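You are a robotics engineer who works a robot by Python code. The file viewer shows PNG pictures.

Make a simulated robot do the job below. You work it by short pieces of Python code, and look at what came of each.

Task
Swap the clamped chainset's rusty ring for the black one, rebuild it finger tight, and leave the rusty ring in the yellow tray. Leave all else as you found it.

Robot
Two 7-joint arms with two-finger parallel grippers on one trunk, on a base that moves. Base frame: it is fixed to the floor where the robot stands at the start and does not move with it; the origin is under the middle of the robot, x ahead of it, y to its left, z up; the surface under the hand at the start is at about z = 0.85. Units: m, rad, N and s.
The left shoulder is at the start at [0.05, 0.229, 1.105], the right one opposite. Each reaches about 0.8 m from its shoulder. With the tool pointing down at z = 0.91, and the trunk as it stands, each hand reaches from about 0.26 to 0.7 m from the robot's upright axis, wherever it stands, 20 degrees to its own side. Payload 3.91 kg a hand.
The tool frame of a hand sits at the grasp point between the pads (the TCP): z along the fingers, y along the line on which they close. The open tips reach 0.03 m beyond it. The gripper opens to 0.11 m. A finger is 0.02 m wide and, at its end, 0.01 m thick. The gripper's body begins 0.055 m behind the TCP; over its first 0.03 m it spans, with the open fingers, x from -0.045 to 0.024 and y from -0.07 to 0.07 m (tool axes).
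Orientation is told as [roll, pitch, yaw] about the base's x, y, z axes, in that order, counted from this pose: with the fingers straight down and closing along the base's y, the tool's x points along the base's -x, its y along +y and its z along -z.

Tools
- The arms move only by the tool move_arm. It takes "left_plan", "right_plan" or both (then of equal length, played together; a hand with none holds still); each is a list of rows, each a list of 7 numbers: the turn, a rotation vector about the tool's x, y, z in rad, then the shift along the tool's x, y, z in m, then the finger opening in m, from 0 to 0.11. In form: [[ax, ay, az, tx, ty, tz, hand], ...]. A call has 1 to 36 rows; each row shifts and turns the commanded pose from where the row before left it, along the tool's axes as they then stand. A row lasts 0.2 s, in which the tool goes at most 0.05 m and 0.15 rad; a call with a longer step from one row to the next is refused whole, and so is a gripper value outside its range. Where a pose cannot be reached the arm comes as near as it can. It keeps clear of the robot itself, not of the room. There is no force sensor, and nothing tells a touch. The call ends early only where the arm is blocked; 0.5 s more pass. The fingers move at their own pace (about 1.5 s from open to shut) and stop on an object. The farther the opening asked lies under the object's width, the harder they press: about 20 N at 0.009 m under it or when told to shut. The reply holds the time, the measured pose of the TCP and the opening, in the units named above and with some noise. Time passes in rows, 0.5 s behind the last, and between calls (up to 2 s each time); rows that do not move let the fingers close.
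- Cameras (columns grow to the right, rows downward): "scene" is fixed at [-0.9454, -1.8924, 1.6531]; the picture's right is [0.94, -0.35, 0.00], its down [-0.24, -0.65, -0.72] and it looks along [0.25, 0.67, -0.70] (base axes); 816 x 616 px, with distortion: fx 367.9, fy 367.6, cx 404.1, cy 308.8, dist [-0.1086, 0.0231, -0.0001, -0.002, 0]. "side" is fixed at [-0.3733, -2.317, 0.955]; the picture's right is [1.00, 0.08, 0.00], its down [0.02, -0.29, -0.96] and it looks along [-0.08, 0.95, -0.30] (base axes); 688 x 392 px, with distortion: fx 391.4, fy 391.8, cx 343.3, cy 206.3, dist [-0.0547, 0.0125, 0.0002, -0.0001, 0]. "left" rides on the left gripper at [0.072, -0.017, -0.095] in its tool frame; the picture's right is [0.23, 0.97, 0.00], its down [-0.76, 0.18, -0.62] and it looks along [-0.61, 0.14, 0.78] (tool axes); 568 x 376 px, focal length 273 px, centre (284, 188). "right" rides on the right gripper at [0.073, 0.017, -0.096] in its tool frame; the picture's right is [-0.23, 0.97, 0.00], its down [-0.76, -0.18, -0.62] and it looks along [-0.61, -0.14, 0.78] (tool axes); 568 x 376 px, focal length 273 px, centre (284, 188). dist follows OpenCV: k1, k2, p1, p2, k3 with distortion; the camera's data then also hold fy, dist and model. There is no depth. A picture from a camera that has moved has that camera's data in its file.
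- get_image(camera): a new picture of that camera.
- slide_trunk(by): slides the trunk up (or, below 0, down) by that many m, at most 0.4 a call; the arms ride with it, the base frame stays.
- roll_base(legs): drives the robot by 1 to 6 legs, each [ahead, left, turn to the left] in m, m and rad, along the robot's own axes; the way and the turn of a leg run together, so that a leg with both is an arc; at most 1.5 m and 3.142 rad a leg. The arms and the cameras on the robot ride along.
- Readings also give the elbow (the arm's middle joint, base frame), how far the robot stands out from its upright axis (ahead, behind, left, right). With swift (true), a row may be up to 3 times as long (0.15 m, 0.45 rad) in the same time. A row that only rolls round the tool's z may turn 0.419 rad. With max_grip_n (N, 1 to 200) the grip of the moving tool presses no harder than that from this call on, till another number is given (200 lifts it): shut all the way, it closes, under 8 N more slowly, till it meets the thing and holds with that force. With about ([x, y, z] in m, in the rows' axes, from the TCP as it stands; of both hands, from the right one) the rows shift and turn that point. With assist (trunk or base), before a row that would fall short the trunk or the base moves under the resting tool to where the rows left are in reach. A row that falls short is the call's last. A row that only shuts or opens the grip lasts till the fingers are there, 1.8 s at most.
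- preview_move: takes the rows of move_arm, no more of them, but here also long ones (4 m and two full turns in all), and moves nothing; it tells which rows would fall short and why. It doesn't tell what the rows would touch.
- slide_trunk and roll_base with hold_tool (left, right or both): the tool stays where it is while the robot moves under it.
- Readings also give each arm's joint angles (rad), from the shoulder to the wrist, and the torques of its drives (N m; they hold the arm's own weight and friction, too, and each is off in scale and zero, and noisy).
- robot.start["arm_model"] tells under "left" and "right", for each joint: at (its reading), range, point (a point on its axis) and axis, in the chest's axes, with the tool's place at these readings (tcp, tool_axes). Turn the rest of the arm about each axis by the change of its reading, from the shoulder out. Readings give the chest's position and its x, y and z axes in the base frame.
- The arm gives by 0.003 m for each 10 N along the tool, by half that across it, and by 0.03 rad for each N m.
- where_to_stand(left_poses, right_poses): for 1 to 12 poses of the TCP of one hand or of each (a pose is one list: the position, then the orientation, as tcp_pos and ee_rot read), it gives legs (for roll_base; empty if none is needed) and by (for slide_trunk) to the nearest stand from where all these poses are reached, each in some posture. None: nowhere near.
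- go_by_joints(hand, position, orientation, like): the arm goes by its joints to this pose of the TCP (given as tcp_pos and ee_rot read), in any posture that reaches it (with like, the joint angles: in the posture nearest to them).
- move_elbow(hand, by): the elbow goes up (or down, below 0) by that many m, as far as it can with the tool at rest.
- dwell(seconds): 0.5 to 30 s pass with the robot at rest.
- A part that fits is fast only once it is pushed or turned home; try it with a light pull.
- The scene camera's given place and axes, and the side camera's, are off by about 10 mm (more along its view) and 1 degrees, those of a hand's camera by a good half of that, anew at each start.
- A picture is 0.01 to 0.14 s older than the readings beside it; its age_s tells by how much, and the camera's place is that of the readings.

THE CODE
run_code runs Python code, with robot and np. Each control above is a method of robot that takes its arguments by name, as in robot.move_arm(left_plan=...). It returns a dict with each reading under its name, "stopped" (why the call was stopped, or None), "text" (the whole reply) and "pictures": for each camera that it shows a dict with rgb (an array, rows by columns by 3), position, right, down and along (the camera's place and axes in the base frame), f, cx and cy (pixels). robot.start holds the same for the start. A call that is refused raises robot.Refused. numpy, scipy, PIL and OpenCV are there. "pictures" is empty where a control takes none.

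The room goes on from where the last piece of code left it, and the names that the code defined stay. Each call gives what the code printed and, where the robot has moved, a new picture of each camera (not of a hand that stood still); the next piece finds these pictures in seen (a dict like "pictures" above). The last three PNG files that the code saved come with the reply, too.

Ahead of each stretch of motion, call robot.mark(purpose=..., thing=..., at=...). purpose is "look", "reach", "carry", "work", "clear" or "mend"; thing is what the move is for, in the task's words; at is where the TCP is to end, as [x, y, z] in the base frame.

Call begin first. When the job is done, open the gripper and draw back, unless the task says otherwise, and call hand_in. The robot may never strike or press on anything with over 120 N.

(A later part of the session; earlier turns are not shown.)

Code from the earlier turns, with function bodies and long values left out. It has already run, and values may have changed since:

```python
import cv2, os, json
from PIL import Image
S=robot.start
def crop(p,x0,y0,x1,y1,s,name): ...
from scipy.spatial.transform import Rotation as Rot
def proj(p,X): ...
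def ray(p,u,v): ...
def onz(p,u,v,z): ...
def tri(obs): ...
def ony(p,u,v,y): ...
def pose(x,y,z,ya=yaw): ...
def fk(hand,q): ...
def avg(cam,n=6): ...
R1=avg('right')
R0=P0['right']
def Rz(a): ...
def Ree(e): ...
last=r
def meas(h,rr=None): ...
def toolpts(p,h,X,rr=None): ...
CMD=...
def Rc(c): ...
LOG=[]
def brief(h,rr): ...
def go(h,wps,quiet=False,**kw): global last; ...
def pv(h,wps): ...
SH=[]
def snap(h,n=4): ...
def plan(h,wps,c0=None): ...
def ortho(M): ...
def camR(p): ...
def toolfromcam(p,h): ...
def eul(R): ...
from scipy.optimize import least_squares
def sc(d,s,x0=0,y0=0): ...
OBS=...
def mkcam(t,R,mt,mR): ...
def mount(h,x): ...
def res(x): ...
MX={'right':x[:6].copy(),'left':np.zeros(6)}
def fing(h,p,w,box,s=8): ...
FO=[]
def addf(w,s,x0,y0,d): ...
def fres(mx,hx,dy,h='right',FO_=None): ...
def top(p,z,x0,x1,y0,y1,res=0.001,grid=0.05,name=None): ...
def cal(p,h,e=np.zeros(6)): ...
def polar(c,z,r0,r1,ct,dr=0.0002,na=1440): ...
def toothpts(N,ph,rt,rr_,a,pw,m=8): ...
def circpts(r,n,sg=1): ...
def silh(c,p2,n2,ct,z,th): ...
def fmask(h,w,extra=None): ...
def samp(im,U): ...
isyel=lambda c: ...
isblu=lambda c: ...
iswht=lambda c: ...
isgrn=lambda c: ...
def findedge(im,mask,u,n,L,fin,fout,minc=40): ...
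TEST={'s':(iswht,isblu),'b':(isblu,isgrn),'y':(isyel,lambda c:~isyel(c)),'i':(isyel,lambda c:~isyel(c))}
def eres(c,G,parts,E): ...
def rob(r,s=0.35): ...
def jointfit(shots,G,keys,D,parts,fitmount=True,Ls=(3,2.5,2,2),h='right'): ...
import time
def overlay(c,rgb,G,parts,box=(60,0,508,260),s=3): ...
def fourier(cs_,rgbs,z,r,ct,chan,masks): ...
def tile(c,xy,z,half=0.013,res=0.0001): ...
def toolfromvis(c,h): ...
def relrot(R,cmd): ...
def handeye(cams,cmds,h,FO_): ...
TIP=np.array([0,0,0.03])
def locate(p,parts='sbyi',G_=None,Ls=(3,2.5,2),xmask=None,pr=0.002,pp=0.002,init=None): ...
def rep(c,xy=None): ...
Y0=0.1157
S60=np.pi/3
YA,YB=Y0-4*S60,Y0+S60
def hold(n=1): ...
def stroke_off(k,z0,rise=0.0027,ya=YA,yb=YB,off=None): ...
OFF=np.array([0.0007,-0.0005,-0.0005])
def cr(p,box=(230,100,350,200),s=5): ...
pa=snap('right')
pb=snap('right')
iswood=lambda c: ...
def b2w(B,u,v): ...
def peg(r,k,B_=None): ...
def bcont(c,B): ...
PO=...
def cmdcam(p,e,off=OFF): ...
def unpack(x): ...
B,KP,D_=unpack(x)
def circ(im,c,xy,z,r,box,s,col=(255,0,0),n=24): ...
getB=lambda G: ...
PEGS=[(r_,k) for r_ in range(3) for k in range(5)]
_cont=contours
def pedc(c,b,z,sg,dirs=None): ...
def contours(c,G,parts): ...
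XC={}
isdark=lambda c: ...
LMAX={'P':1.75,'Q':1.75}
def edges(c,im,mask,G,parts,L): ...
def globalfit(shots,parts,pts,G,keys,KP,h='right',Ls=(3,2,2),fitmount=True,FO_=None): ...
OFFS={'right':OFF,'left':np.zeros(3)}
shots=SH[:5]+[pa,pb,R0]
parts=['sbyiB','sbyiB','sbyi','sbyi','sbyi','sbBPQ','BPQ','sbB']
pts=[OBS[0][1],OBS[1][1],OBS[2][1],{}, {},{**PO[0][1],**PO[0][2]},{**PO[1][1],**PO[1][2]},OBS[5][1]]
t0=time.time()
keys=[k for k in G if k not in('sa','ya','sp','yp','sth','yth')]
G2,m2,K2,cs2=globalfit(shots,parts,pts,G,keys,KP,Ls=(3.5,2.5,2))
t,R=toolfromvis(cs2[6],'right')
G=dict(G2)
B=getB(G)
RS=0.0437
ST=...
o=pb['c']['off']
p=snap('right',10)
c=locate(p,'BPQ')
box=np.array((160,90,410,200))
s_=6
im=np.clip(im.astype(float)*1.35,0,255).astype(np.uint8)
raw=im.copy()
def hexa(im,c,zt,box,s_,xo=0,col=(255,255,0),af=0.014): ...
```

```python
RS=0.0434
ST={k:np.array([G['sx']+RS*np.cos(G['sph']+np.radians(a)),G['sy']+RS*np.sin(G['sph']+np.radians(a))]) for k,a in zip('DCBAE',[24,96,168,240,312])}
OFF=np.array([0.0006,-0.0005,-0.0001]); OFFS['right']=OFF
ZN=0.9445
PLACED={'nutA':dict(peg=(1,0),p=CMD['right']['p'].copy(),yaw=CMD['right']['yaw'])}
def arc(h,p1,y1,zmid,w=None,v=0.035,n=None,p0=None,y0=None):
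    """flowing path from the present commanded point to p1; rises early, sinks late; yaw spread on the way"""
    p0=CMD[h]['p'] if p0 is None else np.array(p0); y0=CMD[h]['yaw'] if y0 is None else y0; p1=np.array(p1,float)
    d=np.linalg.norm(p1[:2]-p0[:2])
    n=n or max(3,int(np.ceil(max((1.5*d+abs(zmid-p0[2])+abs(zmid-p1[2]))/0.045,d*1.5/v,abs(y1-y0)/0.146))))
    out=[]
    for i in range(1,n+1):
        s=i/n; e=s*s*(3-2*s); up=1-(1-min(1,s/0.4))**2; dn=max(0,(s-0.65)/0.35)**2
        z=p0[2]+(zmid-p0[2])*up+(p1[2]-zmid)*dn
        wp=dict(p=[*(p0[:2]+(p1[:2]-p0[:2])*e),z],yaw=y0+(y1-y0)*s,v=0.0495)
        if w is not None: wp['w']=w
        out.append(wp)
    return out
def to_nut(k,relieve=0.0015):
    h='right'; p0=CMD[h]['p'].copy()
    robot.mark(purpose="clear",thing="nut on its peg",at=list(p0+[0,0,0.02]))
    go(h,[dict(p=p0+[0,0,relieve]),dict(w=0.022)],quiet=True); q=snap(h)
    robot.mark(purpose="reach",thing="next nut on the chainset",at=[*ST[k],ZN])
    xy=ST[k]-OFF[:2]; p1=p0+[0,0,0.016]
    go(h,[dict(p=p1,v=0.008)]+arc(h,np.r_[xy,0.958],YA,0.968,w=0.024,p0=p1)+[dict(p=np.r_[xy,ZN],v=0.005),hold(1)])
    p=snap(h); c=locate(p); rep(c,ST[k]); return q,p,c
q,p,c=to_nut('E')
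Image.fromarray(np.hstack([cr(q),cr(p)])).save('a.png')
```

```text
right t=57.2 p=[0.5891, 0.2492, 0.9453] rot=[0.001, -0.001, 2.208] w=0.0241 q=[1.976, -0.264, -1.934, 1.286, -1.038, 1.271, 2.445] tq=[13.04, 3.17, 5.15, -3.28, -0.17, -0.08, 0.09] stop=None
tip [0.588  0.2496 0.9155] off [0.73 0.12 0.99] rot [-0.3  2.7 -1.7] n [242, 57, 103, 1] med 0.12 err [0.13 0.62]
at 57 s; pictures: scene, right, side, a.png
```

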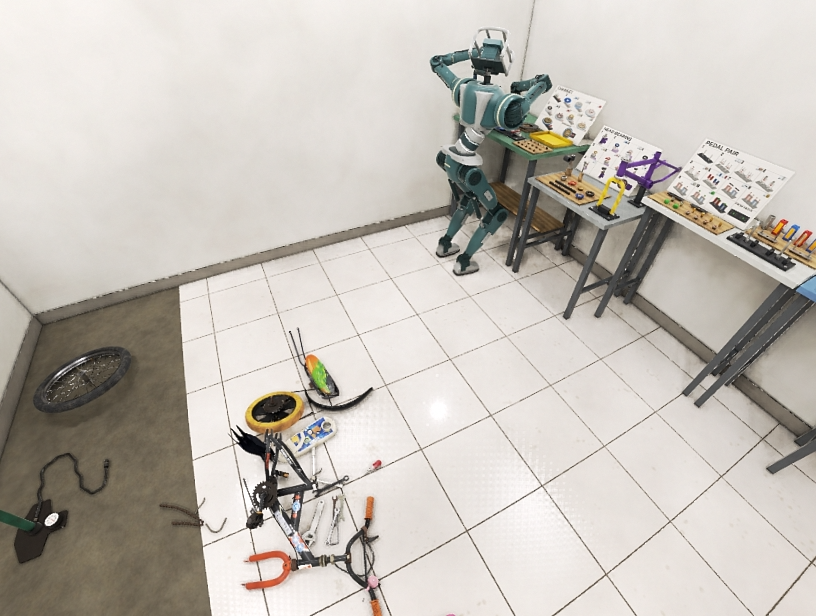

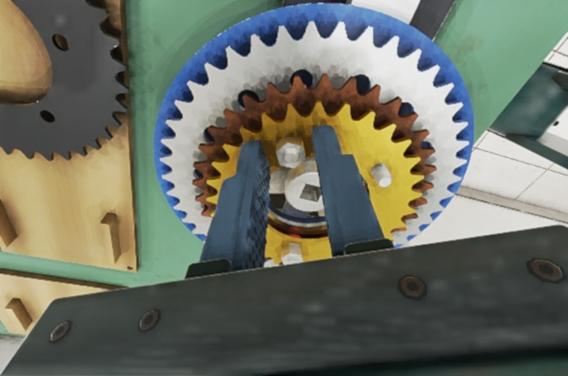

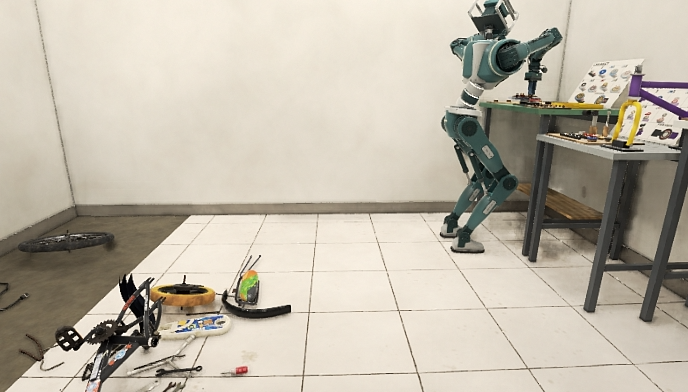

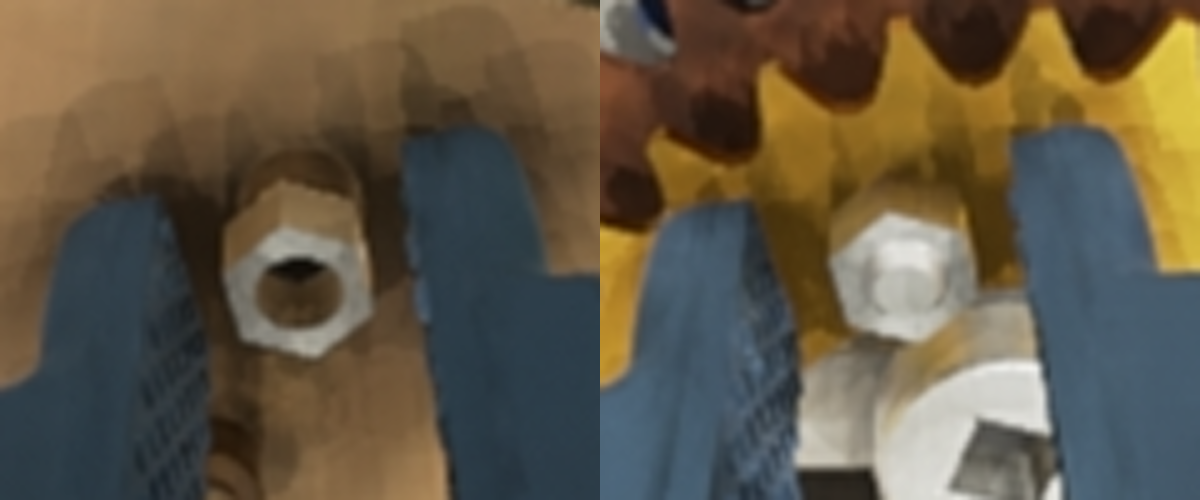

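```python
def unscrew(k,c):
    h='right'; robot.mark(purpose="work",thing="nut on the chainset: unscrew",at=[*ST[k],0.95])
    xy=ST[k]-OFF[:2]
    e=c['tip']-np.r_[ST[k],0.9142]; p1=CMD[h]['p']-np.clip(e,-0.0012,0.0012)*0.8
    z=ZN-0.0002
    go(h,[dict(p=p1),dict(w=0.003),dict(yaw=YB,p=np.r_[xy,z+0.0008]),hold(1)],quiet=True)
    c=locate(snap(h,2)); rep(c,ST[k]); print('w',last['right_grip_width'])
    assert 0.011<last['right_grip_width']<0.0128
    for i in range(1,7):
        z+=0.00083; rise=0.0008 if i<4 else 0.0028
        go(h,[dict(w=0.021),dict(yaw=YA,p=np.r_[xy,z]),hold(2),dict(w=0.003),dict(yaw=YB,p=np.r_[xy,z+rise]),hold(1)],quiet=True)
        p=snap(h,2); c=locate(p); rep(c,ST[k])
        assert 0.011<last['right_grip_width']<0.0128,last['right_grip_width']
        if i>=4 and c['off'][2]>-0.0011: print('free after stroke',i+1); return p,c
    raise RuntimeError('not free')
p,c=unscrew('E',c); Image.fromarray(cr(p)).save('a.png')
```

```text
tip [0.588  0.2498 0.915 ] off [ 0.81  0.3  -0.08] rot [ 3.4 -1.5 -3.3] n [176, 45, 163, 37] med 0.15 err [0.21 0.8 ]
w 0.0124
tip [0.5879 0.2494 0.9162] off [ 0.63 -0.1   0.25] rot [ 3.  -1.7  0.6] n [177, 46, 164, 38] med 0.15 err [0.03 0.4 ]
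tip [0.5877 0.2491 0.9173] off [ 0.51 -0.35  0.54] rot [ 3.8 -2.2 -3. ] n [179, 47, 166, 39] med 0.14 err [-0.09  0.15]
tip [0.5879 0.2495 0.9194] off [0.7  0.04 1.79] rot [ 0.1 -0.9 -1.5] n [178, 50, 165, 41] med 0.15 err [0.1  0.54]
tip [0.5874 0.2491 0.9219] off [ 0.13 -0.34  1.51] rot [5.5 1.8 2.9] n [187, 53, 169, 40] med 0.14 err [-0.47  0.16]
free after stroke 5
at 90 s; pictures: scene, right, side, a.png
```

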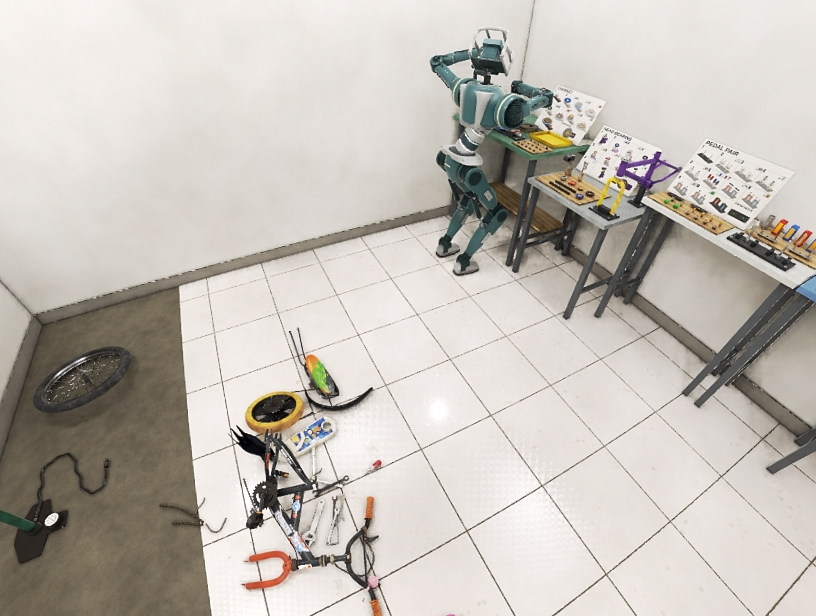

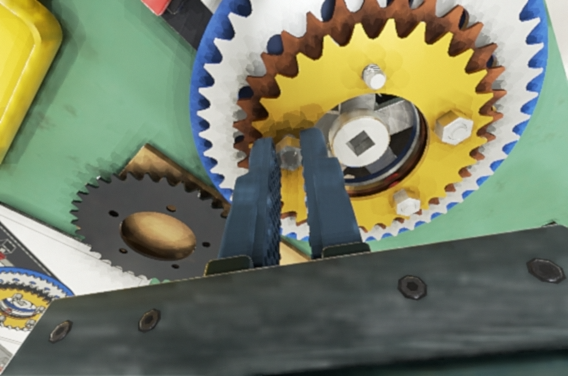

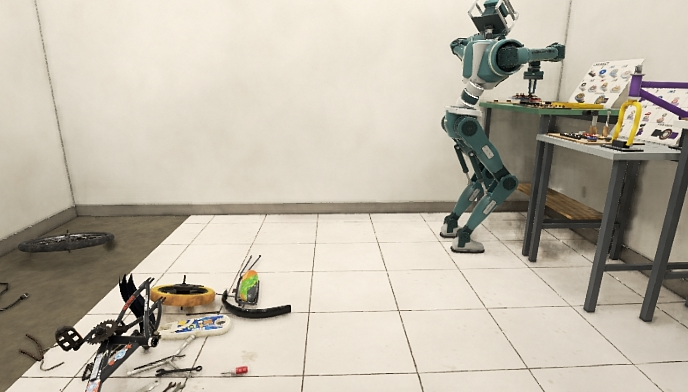

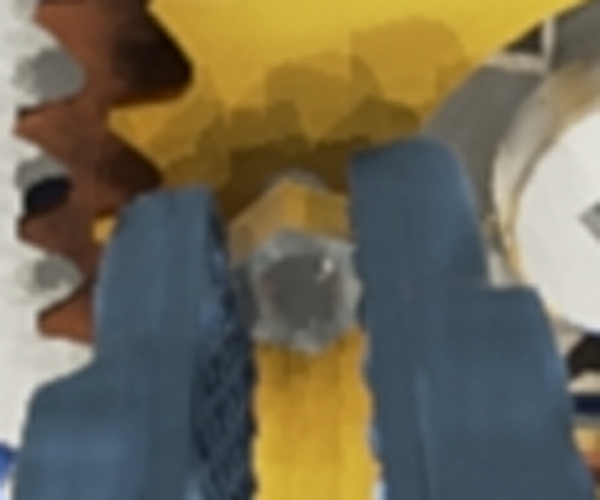

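```python
YP=Y0-S60
OFFP=np.array([0.0012,-0.0002,0.0])
def to_peg(rk,name,ztip=0.8650,yaw=YP,zl=0.009,parts='BPQ',zmid=0.968):
    global OFFP
    h='right'; p0=CMD[h]['p'].copy(); xy=peg(*rk)
    robot.mark(purpose="carry",thing=name+" to a peg",at=[*xy,ztip+0.03])
    p1=p0+[0,0,zl]
    go(h,[dict(p=p1,v=0.0045)]+arc(h,np.r_[xy-OFFP[:2],0.912],yaw,max(zmid,p1[2]+0.006),p0=p1)+[dict(p=np.r_[xy-OFFP[:2],0.903],v=0.005),hold(1)],quiet=True)
    p=snap(h); c=locate(p,parts); rep(c,xy); o=c['off']; OFFP=0.5*(OFFP+o)
    assert c['med']<0.3 and np.abs(o).max()<0.004
    go(h,[dict(p=np.r_[xy-o[:2],0.9],n=1),dict(p=np.r_[xy-o[:2],ztip+0.03-o[2]-0.001],v=0.003),hold(1)],quiet=True)
    p=snap(h); c=locate(p,parts); rep(c,xy)
    PLACED[name]=dict(peg=rk,tip=c['tip'].copy(),yaw=yaw)
    return p,c
p,c=to_peg((1,1),'nut E'); Image.fromarray(cr(p,(190,80,390,210),5)).save('a.png')
```

```text
tip [ 0.5732 -0.0004  0.8742] off [ 1.09 -0.67  1.17] rot [ 1.  -2.2  3. ] n [77, 39, 34] med 0.16 err [-0.11 -0.47]
tip [0.5737 0.0004 0.8663] off [ 1.43 -0.3   3.46] rot [ 0.8 -2.6  3.7] n [73, 42, 31] med 0.17 err [0.34 0.38]
at 95 s; pictures: scene, right, side, a.png
```

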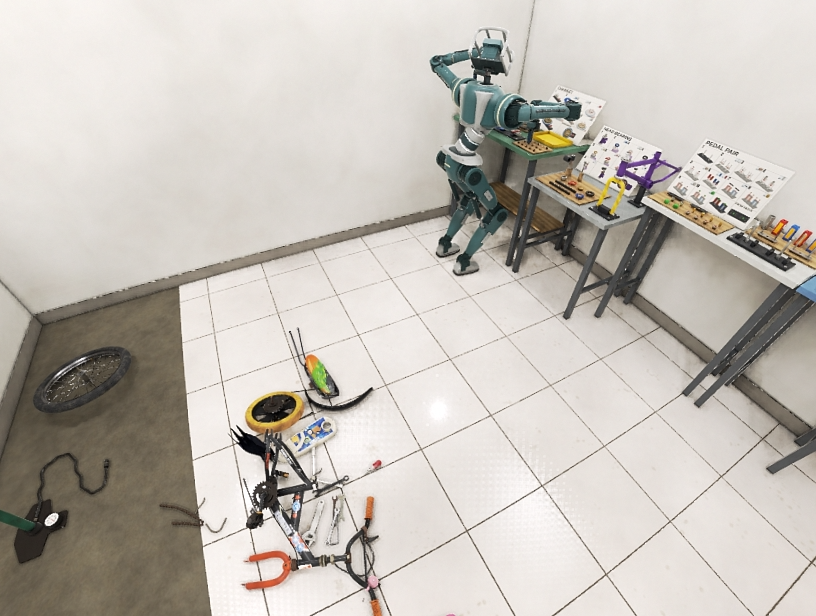

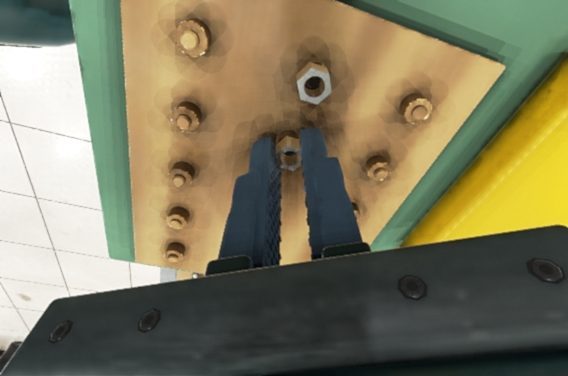

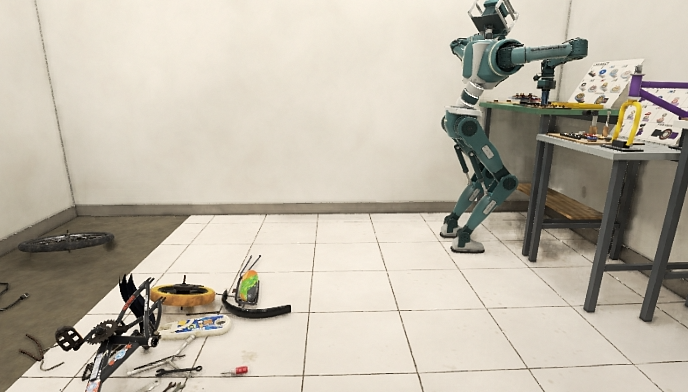

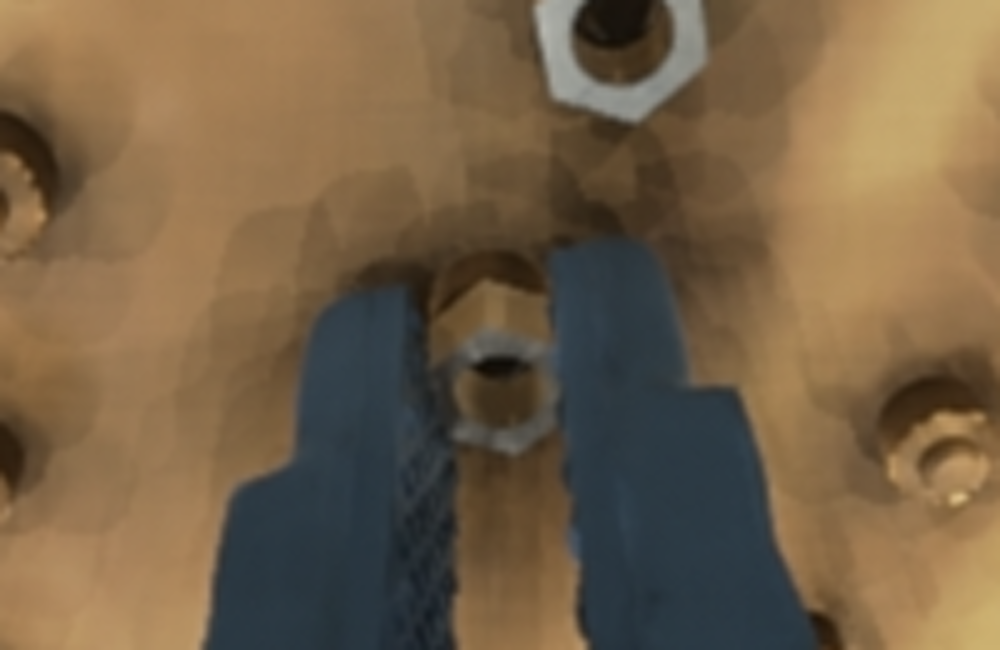

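```python
for i,(h,cm,rr) in enumerate(LOG):
    print(i,rr['clock'],cm['p'],round(cm['yaw'],2),((np.array(rr[h+'_tcp_pos'])-cm['p'])*1000).round(1),rr['chest position'],rr['right_joint torques'][:4])
print(last['text'])
```

```text
0 3.8 [0.585 0.235 1.03 ] -0.7 [ 2.   0.  -0.6] [0.217, 0.0524, 1.1057] [13.0, 1.79, 6.38, -2.42]
1 6.0 [0.56  0.25  1.005] -1.9 [ 0.9 -2.1 -0.5] [0.2169, 0.0525, 1.1057] [13.26, 3.19, 5.44, -2.86]
2 8.1 [0.55 0.25 0.99] -3.1 [ 0.6 -0.5 -1.1] [0.2171, 0.052, 1.1037] [12.87, 3.31, 5.24, -3.99]
3 10.0 [0.545 0.25  0.975] -4.1 [ 0.6 -1.5  0.4] [0.2171, 0.0519, 1.1037] [12.23, 5.06, 4.42, -4.02]
4 11.3 [0.5363 0.2439 0.9439] -4.07 [ 0.2 -0.2  0.9] [0.2171, 0.0519, 1.1037] [11.09, 4.19, 3.79, -3.74]
5 12.1 [0.5363 0.2439 0.9439] -4.07 [ 0.4 -0.1  0.9] [0.2172, 0.052, 1.1037] [11.56, 3.47, 3.87, -4.03]
6 14.2 [0.5363 0.2439 0.9443] -1.98 [ 1.6 -2.4  0.2] [0.217, 0.0516, 1.1037] [10.98, 1.71, 5.88, -3.21]
7 16.1 [0.5363 0.2439 0.9449] 1.16 [ 1.8  0.4 -1.1] [0.2174, 0.0521, 1.1041] [11.88, -0.4, 6.51, -1.39]
8 16.8 [0.5363 0.2439 0.9467] 1.16 [ 1.9  0.4 -2.9] [0.2174, 0.0524, 1.104] [13.54, 1.29, 7.64, -1.17]
9 23.7 [0.5362 0.2436 0.9474] 1.16 [ 1.9 -0.6 -3.5] [0.2177, 0.0526, 1.1067] [12.68, 0.63, 7.03, -0.88]
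10 30.8 [0.5362 0.2436 0.9482] 1.16 [ 1.8 -0.5 -3.8] [0.218, 0.0523, 1.1063] [14.47, 1.11, 8.77, -1.46]
11 37.8 [0.5362 0.2436 0.9491] 1.16 [ 3.2  1.2 -1.3] [0.2179, 0.0523, 1.1063] [14.13, 0.33, 7.62, -1.59]
12 45.0 [0.5362 0.2436 0.9499] 1.16 [1.3 0.3 0.1] [0.2173, 0.0525, 1.1026] [12.38, 0.29, 6.57, -0.91]
13 48.1 [0.555 0.085 0.965] -0.2 [1.2 0.1 1.6] [0.2178, 0.0535, 1.1055] [13.52, -0.67, 5.91, -2.59]
14 49.5 [0.566 0.037 0.928] -0.93 [0.1 1.1 0. ] [0.2176, 0.0529, 1.1032] [12.34, -0.42, 5.81, -2.27]
15 50.8 [0.5679 0.0359 0.8938] -0.93 [0.2 0.1 2.6] [0.2172, 0.0527, 1.1034] [11.13, -0.46, 4.56, -1.31]
16 51.5 [0.5679 0.0359 0.8953] -0.93 [0.2 0.1 0.9] [0.2176, 0.0529, 1.1032] [12.24, -0.37, 5.79, -1.47]
17 57.2 [0.5872 0.2495 0.9445] -4.07 [ 1.9 -0.3  0.8] [0.2178, 0.0527, 1.1054] [13.04, 3.17, 5.15, -3.28]
18 61.1 [0.5872 0.2495 0.9451] 1.16 [2.3 0.1 0.4] [0.2179, 0.053, 1.1054] [13.68, 0.04, 5.78, -1.25]
19 68.4 [0.5872 0.2495 0.9459] 1.16 [1.  0.7 0.9] [0.218, 0.053, 1.1049] [12.87, -0.34, 5.79, -0.86]
20 75.5 [0.5872 0.2495 0.9468] 1.16 [0.7 0.5 0.4] [0.218, 0.0528, 1.1059] [14.66, -0.89, 6.68, -0.75]
21 82.5 [0.5872 0.2495 0.9476] 1.16 [ 2.2 -0.1  3.9] [0.2175, 0.0533, 1.1072] [13.36, 0.2, 6.15, -1.71]
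22 89.5 [0.5872 0.2495 0.9504] 1.16 [ 0.1 -0.7  1.9] [0.2164, 0.0517, 1.1059] [13.68, 0.67, 6.39, -1.52]
23 93.8 [0.5721 0.0002 0.903 ] -0.93 [ 0.6 -0.2  0.7] [0.2164, 0.0516, 1.106] [11.94, -0.93, 5.9, -1.09]
24 94.8 [0.5723 0.0007 0.8928] -0.93 [1.2 0.1 4.9] [0.2161, 0.0516, 1.1061] [10.27, -1.36, 4.57, -0.97]
clock: 94.8
left_tcp_pos: [0.439, 0.4532, 1.1154]
left_ee_rot: [-0.001, 0.002, 0.117]
left_grip_width: 0.1101
left_joint angles: [0.438, 1.953, 0.101, 2.138, 2.183, -1.819, 0.579]
left_joint torques: [4.32, 9.21, 4.87, -1.87, -0.01, 0.02, 0.06]
left_elbow: [0.1718, 0.5653, 1.2207]
right_tcp_pos: [0.5735, 0.0008, 0.8977]
right_ee_rot: [-0.001, -0.002, -0.926]
right_grip_width: 0.0124
right_joint angles: [1.7, 0.6, -1.773, 2.143, -1.552, 1.407, -0.565]
right_joint torques: [10.27, -1.36, 4.57, -0.97, -0.28, -0.15, 0.05]
right_elbow: [0.5751, -0.2946, 1.1364]
right joints allow a turn about the tool's z of: [3.491, -2.443]
trunk travel left (down, up): [-0.325, 0.178]
robot x, y, heading: [0.2188, 0.0523, 0.12]
stands out: [0.408, 0.295, 0.588, 0.451]
chest position: [0.2161, 0.0516, 1.1061]
chest axes: [[0.9929, 0.1187, 0.0004], [-0.1187, 0.9929, 0.0], [-0.0004, 0.0, 1.0]]
at 95 s; pictures: none, as the robot has not moved
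```

```python
OFF[2]=0.0009
ZT=0.9143   # fingertip height on a seated nut
def to_nut(k,relieve=0.0018):
    h='right'; p0=CMD[h]['p'].copy()
    robot.mark(purpose="clear",thing="nut on its peg",at=list(p0+[0,0,0.02]))
    go(h,[dict(p=p0+[0,0,relieve]),dict(w=0.022)],quiet=True); q=snap(h); rep(locate(q,'BPQ'))
    robot.mark(purpose="reach",thing="next nut on the chainset",at=[*ST[k],ZT+0.03])
    xy=ST[k]-OFF[:2]; p1=p0+[0,0,0.016]
    go(h,[dict(p=p1,v=0.008)]+arc(h,np.r_[xy,0.958],YA,0.968,w=0.024,p0=p1)+[dict(p=np.r_[xy,ZT+0.03-OFF[2]],v=0.005),hold(1)])
    p=snap(h); c=locate(p); rep(c,ST[k]); OFF[:]=0.4*OFF+0.6*c['off']; return q,p,c
def unscrew(k,c):
    h='right'; robot.mark(purpose="work",thing="nut on the chainset: unscrew",at=[*ST[k],0.95])
    e=c['tip']-np.r_[ST[k],ZT]; p1=CMD[h]['p']-np.clip(e,-0.003,0.003)*0.8
    z=ZT+0.03
    go(h,([dict(p=p1)] if np.abs(e).max()>0.0004 else [])+[dict(w=0.003),dict(yaw=YB,p=np.r_[ST[k],z+0.0008]-OFF),hold(1)],quiet=True)
    c=locate(snap(h,2)); rep(c,ST[k]); print('w',last['right_grip_width'])
    assert 0.011<last['right_grip_width']<0.0128
    for i in range(1,7):
        z+=0.00083; rise=0.0008 if i<4 else 0.0032
        if i<5: OFF[2]=0.5*(OFF[2]+c['off'][2])
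        go(h,[dict(w=0.021),dict(yaw=YA,p=np.r_[ST[k],z]-OFF),hold(2),dict(w=0.003),dict(yaw=YB,p=np.r_[ST[k],z+rise]-OFF),hold(1)],quiet=True)
        p=snap(h,2); c=locate(p); rep(c,ST[k])
        assert 0.011<last['right_grip_width']<0.0128,last['right_grip_width']
        if i>=4: print('rise in last stroke',round((c['tip'][2]-(z-0.03))*1000,2)); return p,c
q,p,c=to_nut('D'); ims=[cr(q,s=4),cr(p,s=4)]
assert np.abs(c['tip'][:2]-ST['D']).max()<0.002
p,c=unscrew('D',c); Image.fromarray(np.hstack(ims+[cr(p,s=4)])).save('a.png')
```

```text
tip [0.5737 0.0004 0.865 ] off [ 1.48 -0.33  0.41] rot [ 0.5 -2.3  2.9] n [72, 38, 25] med 0.17
right t=101.4 p=[0.5981, 0.2993, 0.9442] rot=[0.0, 0.002, 2.211] w=0.0243 q=[1.751, -0.41, -1.719, 0.963, -1.311, 1.491, 2.398] tq=[12.93, 1.09, 4.7, -2.56, -0.04, 0.01, -0.03] stop=None
tip [0.5981 0.2996 0.9146] off [0.88 0.06 1.2 ] rot [-2.6  0.5  0.5] n [173, 27, 124, 27] med 0.12 err [0.28 0.56]
tip [0.5981 0.3    0.9155] off [1.   0.86 1.46] rot [ 2.8 -1.1 -3.4] n [164, 41, 112, 64] med 0.13 err [0.23 1.03]
w 0.0125
tip [0.598  0.2998 0.9168] off [0.89 0.61 2.13] rot [  3.7   1.4 -12.7] n [163, 41, 113, 61] med 0.13 err [0.12 0.77]
tip [0.5979 0.2995 0.918 ] off [0.79 0.33 2.94] rot [ 0.2 -2.4 -4.9] n [164, 41, 112, 64] med 0.12 err [0.02 0.49]
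tip [0.598  0.2998 0.9191] off [0.92 0.59 3.85] rot [-0.1 -3.5  1.4] n [162, 43, 117, 63] med 0.12 err [0.15 0.76]
tip [0.5975 0.2996 0.9206] off [0.46 0.43 2.9 ] rot [ 2.5 -4.5 -1.7] n [164, 43, 115, 66] med 0.13 err [-0.31  0.59]
rise in last stroke 3.01
at 134 s; pictures: scene, right, side, a.png
```

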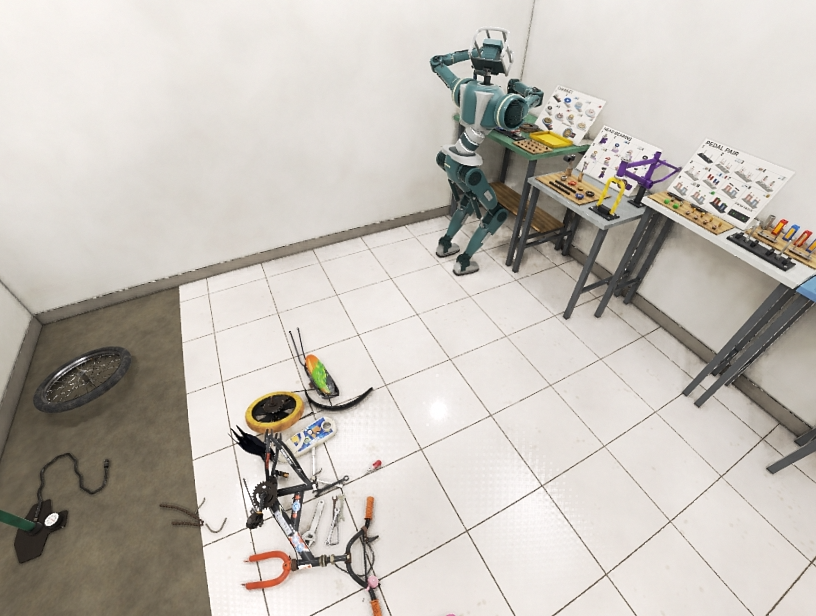

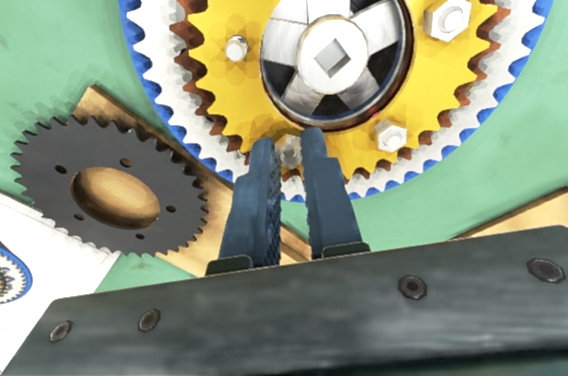

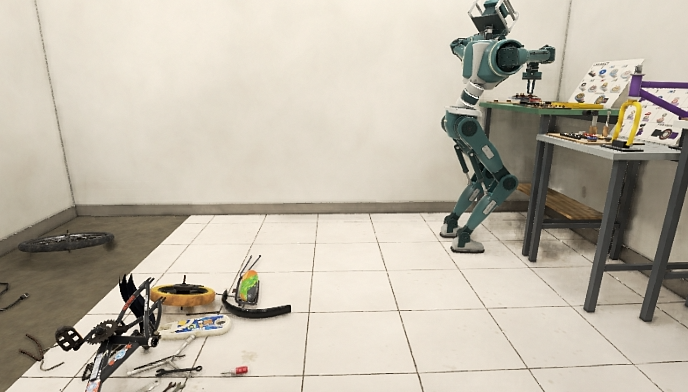

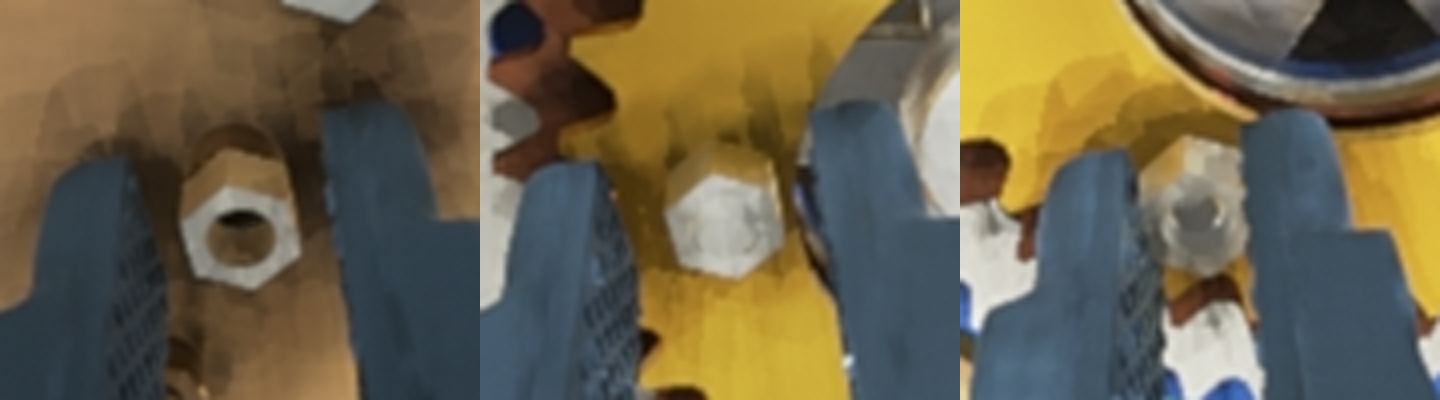

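```python
def nuttile(p,k,z,half=0.012,res=0.0001):
    c=p['c']; im=tile(c,ST[k],z,half,res); im=np.clip(im.astype(float)*1.3,0,255).astype(np.uint8); n=im.shape[0]
    cv2.circle(im,(n//2,n//2),int(0.0041/res),(255,0,0),1); return im
idx=[i for i,p in enumerate(SH) if p.get('c') is not None and 'tip' in p['c'] and p['c']['tip'][2]>0.91 and p['c']['tip'][2]<0.925]
print([(i,round(SH[i]['c']['tip'][2],4)) for i in idx])
rows_=[]
for k,ii in(('A',[4,7,9,10,11,12]),('E',idx[-12:-6]),('D',idx[-6:])):
    rows_.append(np.hstack([nuttile(SH[i],k,0.9203+0.00083*j) for j,i in enumerate(ii)]))
Image.fromarray(np.vstack(rows_)).save('a.png')
for i,(h,cm,rr) in list(enumerate(LOG))[25:]:
    print(i,rr['clock'],cm['p'],round(cm['yaw'],2),((np.array(rr[h+'_tcp_pos'])-cm['p'])*1000).round(1),rr['chest position'],rr['right_joint torques'],rr['right_joint angles'])
```

```text
[(4, np.float64(0.9138)), (5, np.float64(0.9138)), (6, np.float64(0.9142)), (7, np.float64(0.9146)), (8, np.float64(0.9147)), (9, np.float64(0.9154)), (10, np.float64(0.9158)), (11, np.float64(0.9171)), (12, np.float64(0.9196)), (18, np.float64(0.9155)), (19, np.float64(0.915)), (20, np.float64(0.9162)), (21, np.float64(0.9173)), (22, np.float64(0.9194)), (23, np.float64(0.9219)), (27, np.float64(0.9146)), (28, np.float64(0.9155)), (29, np.float64(0.9168)), (30, np.float64(0.918)), (31, np.float64(0.9191)), (32, np.float64(0.9206))]
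25 95.5 [0.5723 0.0007 0.8946] -0.93 [1.3 0.8 1.5] [0.2164, 0.0517, 1.1059] [12.26, -0.18, 5.91, -0.96, -0.11, -0.09, 0.0] [1.698, 0.6, -1.775, 2.143, -1.553, 1.407, -0.565]
26 101.4 [0.5972 0.2995 0.9434] -4.07 [ 0.9 -0.2  0.8] [0.2181, 0.0523, 1.108] [12.93, 1.09, 4.7, -2.56, -0.04, 0.01, -0.03] [1.751, -0.41, -1.719, 0.963, -1.311, 1.491, 2.398]
27 105.3 [0.5971 0.2992 0.944 ] 1.16 [1.4 0.1 1.6] [0.2181, 0.0522, 1.108] [12.66, -1.12, 5.49, -0.75, 0.35, -0.01, 0.03] [1.649, -0.398, -1.573, 0.969, -1.496, 1.581, -2.817]
28 112.2 [0.5971 0.2992 0.9447] 1.16 [1.6 0.1 1.4] [0.2178, 0.0526, 1.1057] [13.6, -0.3, 5.01, -0.48, 0.4, 0.34, 0.01] [1.651, -0.396, -1.562, 0.974, -1.497, 1.59, -2.817]
29 119.4 [0.5971 0.2992 0.9451] 1.16 [0.8 1.3 2.7] [0.2176, 0.0526, 1.1055] [13.58, -0.99, 5.23, -1.18, 0.46, -0.03, 0.04] [1.656, -0.403, -1.56, 0.962, -1.497, 1.599, -2.82]
30 126.5 [0.5971 0.2992 0.9453] 1.16 [ 0.7 -0.5  4.2] [0.2179, 0.0528, 1.1063] [13.91, -0.06, 5.16, -0.84, 0.42, 0.5, 0.01] [1.655, -0.4, -1.56, 0.969, -1.501, 1.597, -2.819]
31 133.6 [0.5971 0.2992 0.9477] 1.16 [ 0.2 -0.5  3.4] [0.2179, 0.0534, 1.105] [13.1, -0.43, 4.61, -0.08, 0.54, 0.28, 0.08] [1.662, -0.396, -1.555, 0.977, -1.499, 1.597, -2.812]
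at 134 s; pictures: a.png
```

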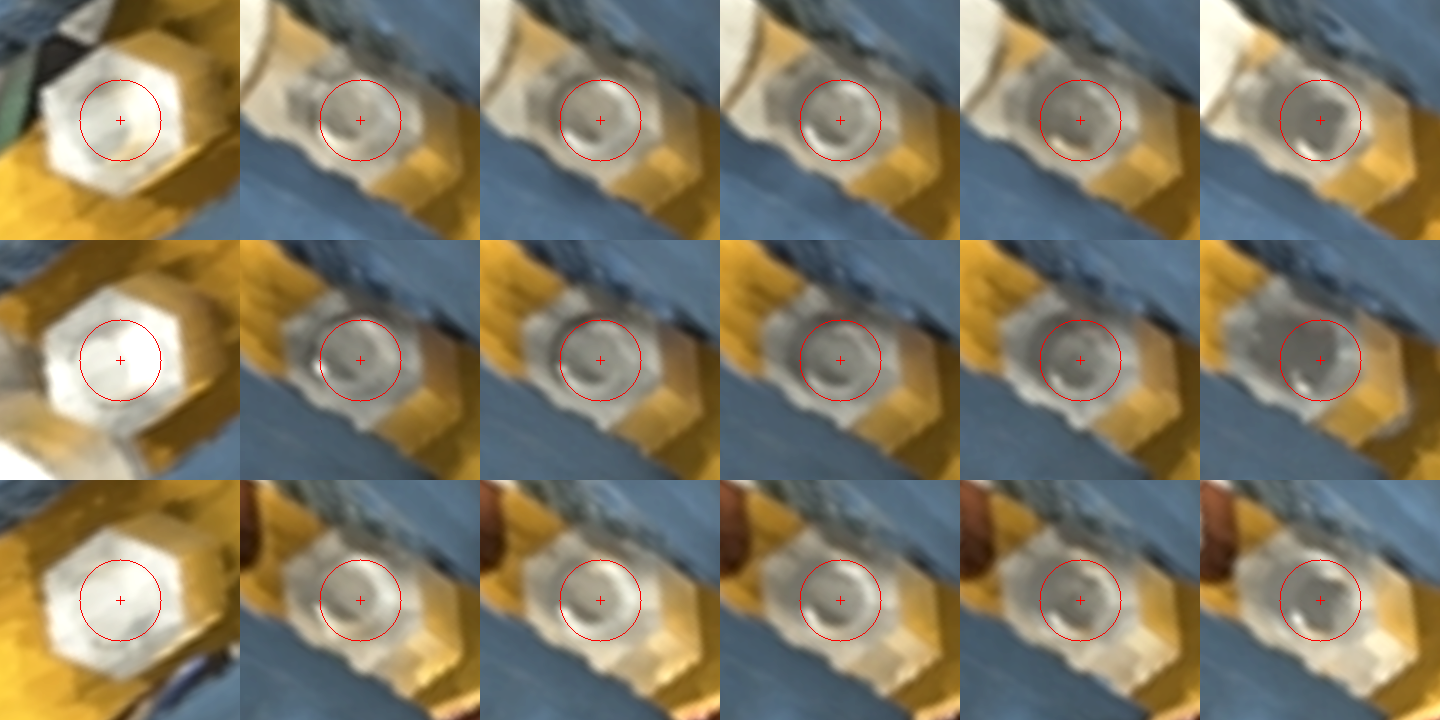

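```python
pprev=SH[-1]
go('right',[dict(p=CMD['right']['p']+[0,0,0.0028],n=2),hold(1)])
p=snap('right'); c=locate(p); rep(c,ST['D'])
Image.fromarray(np.vstack([np.hstack([nuttile(q,'D',0.9245,res=0.00005) for q in(pprev,p)]),np.hstack([cr(q,s=4) for q in(pprev,p)])])).save('a.png')
```

```text
right t=134.2 p=[0.5977, 0.2991, 0.9519] rot=[-0.004, -0.002, 1.16] w=0.0125 q=[1.665, -0.4, -1.553, 0.97, -1.496, 1.602, -2.813] tq=[13.8, -0.65, 5.53, -1.36, 0.48, -0.08, 0.0] stop=None
tip [0.5972 0.2997 0.9225] off [0.12 0.51 1.95] rot [ 0.7 -4.1 -1.4] n [165, 43, 115, 66] med 0.12 err [-0.65  0.67]
at 134 s; pictures: scene, side, a.png
```

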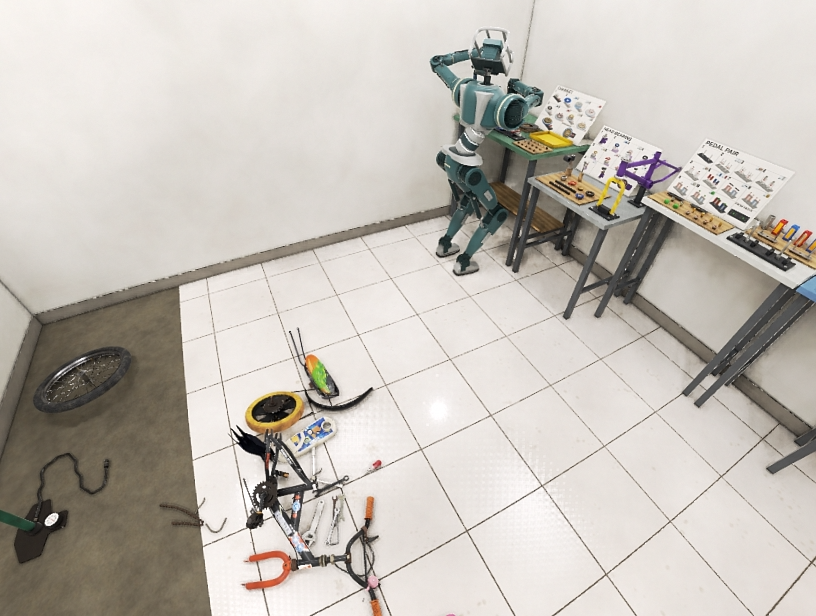

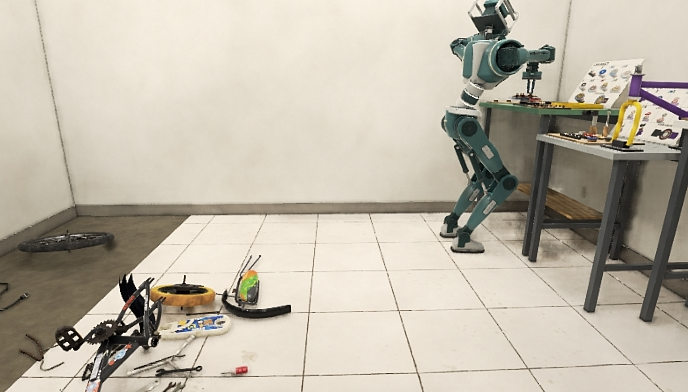

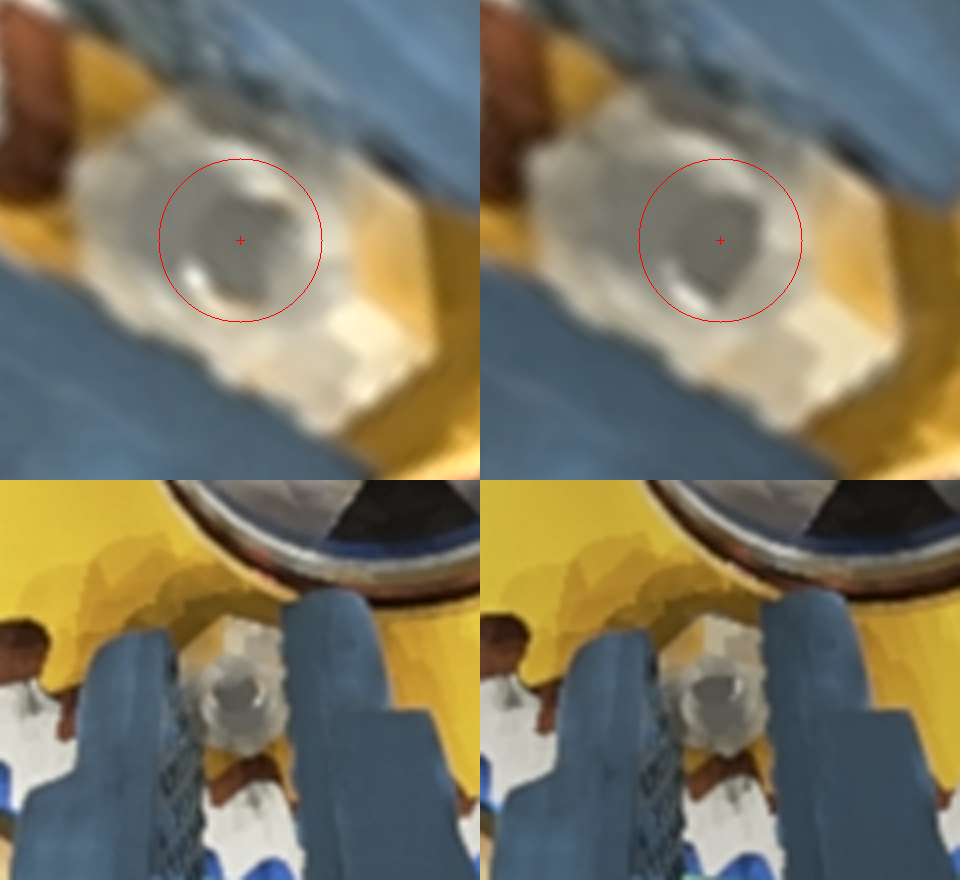

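```python
def to_peg(rk,name,ztip=0.8655,yaw=YP,zl=0.009,parts='BPQ',zmid=0.968,press=0.0008):
    global OFFP
    h='right'; p0=CMD[h]['p'].copy(); xy=peg(*rk); zh=ztip+0.03+0.009-OFFP[2]
    robot.mark(purpose="carry",thing=name+" to a peg",at=[*xy,ztip+0.03])
    p1=p0+[0,0,zl]
    go(h,[dict(p=p1,v=0.0045)]+arc(h,np.r_[xy-OFFP[:2],zh+0.009],yaw,max(zmid,p1[2]+0.006),p0=p1)+[dict(p=np.r_[xy-OFFP[:2],zh],v=0.005),hold(1)],quiet=True)
    p=snap(h); c=locate(p,parts); rep(c,xy); o=c['off']; OFFP=0.4*OFFP+0.6*o
    assert c['med']<0.3 and np.abs(o[:2]).max()<0.004
    go(h,[dict(p=np.r_[xy-o[:2],zh-0.003],n=1),dict(p=np.r_[xy-o[:2],ztip+0.03-o[2]-press],v=0.003),hold(1)],quiet=True)
    p=snap(h); c=locate(p,parts); rep(c,xy)
    PLACED[name]=dict(peg=rk,tip=c['tip'].copy(),yaw=yaw)
    return p,c
OFFP[2]=0.002
p,c=to_peg((1,2),'nut D',ztip=0.8675); Image.fromarray(cr(p,(190,80,390,210),5)).save('a.png')
```

```text
tip [ 0.5781 -0.0366  0.8771] off [ 1.73 -0.99  2.57] rot [ 3.2 -1.5  2.5] n [62, 37, 27] med 0.17 err [ 0.59 -0.56]
tip [ 0.578  -0.0355  0.8666] off [ 2.2  -0.51  2.5 ] rot [ 3.4 -0.1  4.5] n [61, 40, 27] med 0.19 err [0.47 0.48]
at 140 s; pictures: scene, right, side, a.png
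```

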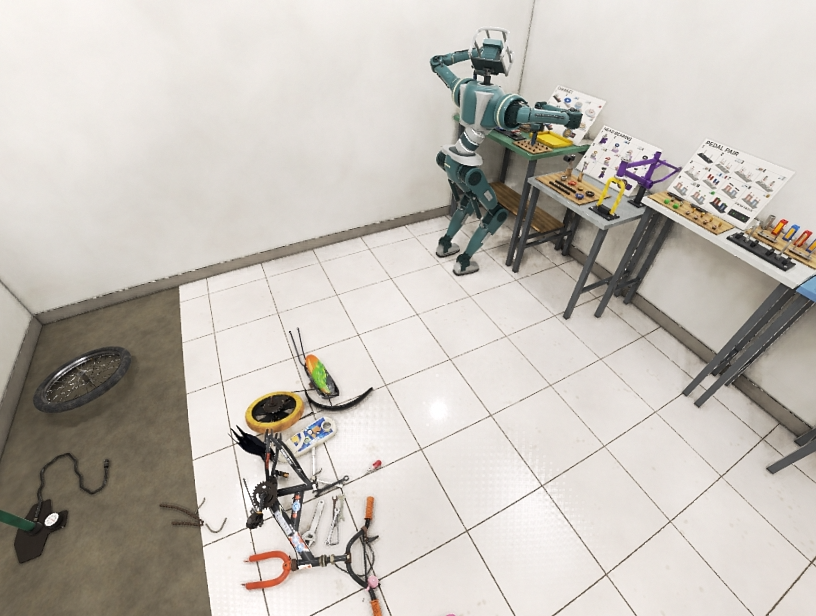

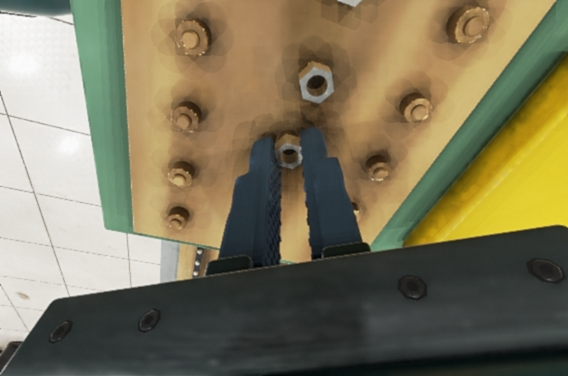

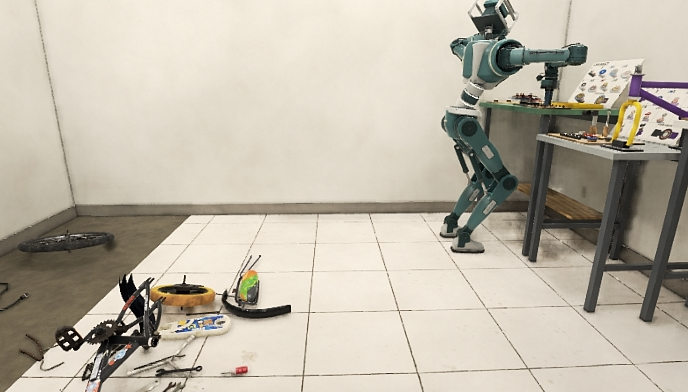

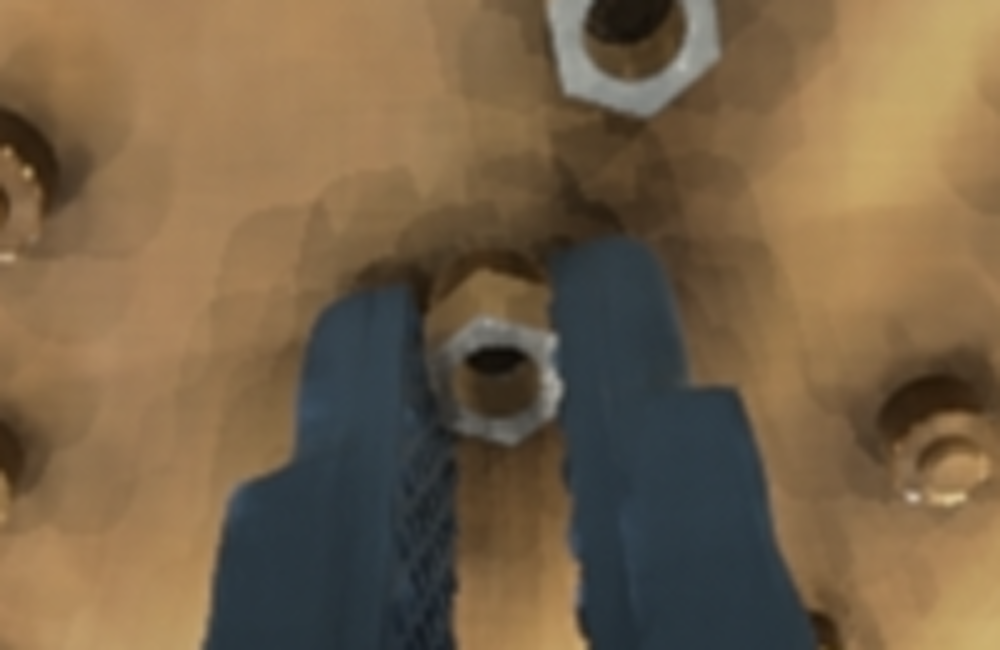

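```python
_plan=plan
def plan(h,wps,c0=None):
    rows,c=_plan(h,wps,c0); s=dict(c0 or CMD[h]); R=Rc(s); carry=np.zeros(3); out=[]
    for r_ in rows:
        want=R@np.array(r_[3:6])+carry; t=np.round(R.T@want,4)
        if np.linalg.norm(r_[:3])>0.15 and np.linalg.norm(t)>0.00105: t=np.array(r_[3:6])
        carry=want-R@t; out.append([*r_[:3],*map(float,t),r_[6]]); R=R@Rot.from_rotvec(r_[:3]).as_matrix()
    c=dict(c); c['p']=c['p']-carry
    return out,c
OFF[:]=[0.0008,0.0,0.0026]
def to_nut(k,relieve=0.0008):
    h='right'; p0=CMD[h]['p'].copy()
    robot.mark(purpose="clear",thing="nut on its peg",at=list(p0+[0,0,0.02]))
    go(h,([dict(p=p0+[0,0,relieve]),hold(1)] if relieve else [])+[dict(w=0.022)],quiet=True); q=snap(h); rep(locate(q,'BPQ'))
    robot.mark(purpose="reach",thing="next nut on the chainset",at=[*ST[k],ZT+0.03])
    xy=ST[k]-OFF[:2]; p1=p0+[0,0,0.016]
    wps=[dict(p=p1,v=0.008)]+arc(h,np.r_[xy,0.958-OFF[2]],YA,0.966-OFF[2],w=0.024,p0=p1)+[dict(p=np.r_[xy,ZT+0.03-OFF[2]],v=0.005),hold(1)]
    pv(h,wps); go(h,wps)
    p=snap(h); c=locate(p); rep(c,ST[k]); OFF[:]=0.4*OFF+0.6*c['off']; return q,p,c
q,p,c=to_nut('C',-0.0008); ims=[cr(q,s=4),cr(p,s=4)]; print(last['text'])
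pv('right',[dict(yaw=YB)])
Image.fromarray(np.hstack(ims)).save('a.png')
```

```text
tip [ 0.5781 -0.0357  0.8652] off [ 2.26 -0.7   1.87] rot [ 2.6 -2.5  3.9] n [57, 40, 29] med 0.19
29 right hand would fall short: row 23, 24 (row 23: joint 2 at its end (1 is at the shoulder); short by 0.011 m and 0.14 rad; no clear posture reaches the last pose from here; it does with the base 0.071 m ahead and 0.071 to the left; it does with the tool turned by [0.157, -0.209, 0.0] rad about the base axes; with assist the robot looks for a place from which the rows are in reach)
right t=145.5 p=[0.5546, 0.3052, 0.9632] rot=[0.0, 0.003, 2.629] w=0.0244 q=[1.758, -0.412, -1.604, 1.082, -1.368, 1.557, 2.121] tq=[13.32, 1.58, 5.36, -1.78, -0.06, 0.01, 0.06] stop=None
tip [0.5549 0.3076 0.9337] off [  2.35 -16.47  21.96] rot [ -0.3  -1.6 212.1] n [49, 10, 6, 9] med 0.45 err [  1.54 -16.44]
clock: 145.5
left_tcp_pos: [0.4404, 0.4536, 1.1153]
left_ee_rot: [-0.001, 0.002, 0.117]
left_grip_width: 0.1101
left_joint angles: [0.433, 1.958, 0.11, 2.133, 2.19, -1.822, 0.576]
left_joint torques: [3.88, 10.14, 4.8, -2.21, 0.01, -0.01, 0.03]
left_elbow: [0.1758, 0.5676, 1.2162]
right_tcp_pos: [0.5546, 0.3052, 0.9632]
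right_ee_rot: [0.0, 0.003, 2.629]
right_grip_width: 0.0244
right_joint angles: [1.758, -0.412, -1.604, 1.082, -1.368, 1.557, 2.121]
right_joint torques: [13.32, 1.58, 5.36, -1.78, -0.06, 0.01, 0.06]
right_elbow: [0.546, 0.0016, 1.1536]
right hand out of reach, approached as far as the arm can: row 23 (row 23: joint 2 at its end (1 is at the shoulder); short by 0.01 m and 0.14 rad)
right joints allow a turn about the tool's z of: [0.873, -5.061]
trunk travel left (down, up): [-0.325, 0.178]
robot x, y, heading: [0.2188, 0.0523, 0.12]
stands out: [0.438, 0.295, 0.588, 0.296]
chest position: [0.217, 0.0531, 1.1034]
chest axes: [[0.9929, 0.1187, 0.0001], [-0.1187, 0.9929, 0.0001], [-0.0001, -0.0001, 1.0]]
13 right hand would fall short: row 13 (row 13: joint 2, 7 at its end (1 is at the shoulder); short by 0.002 m and 0.087 rad; another posture of the arm reaches the last pose; with assist the robot looks for a place from which the rows are in reach)
at 146 s; pictures: scene, right, side, a.png
```

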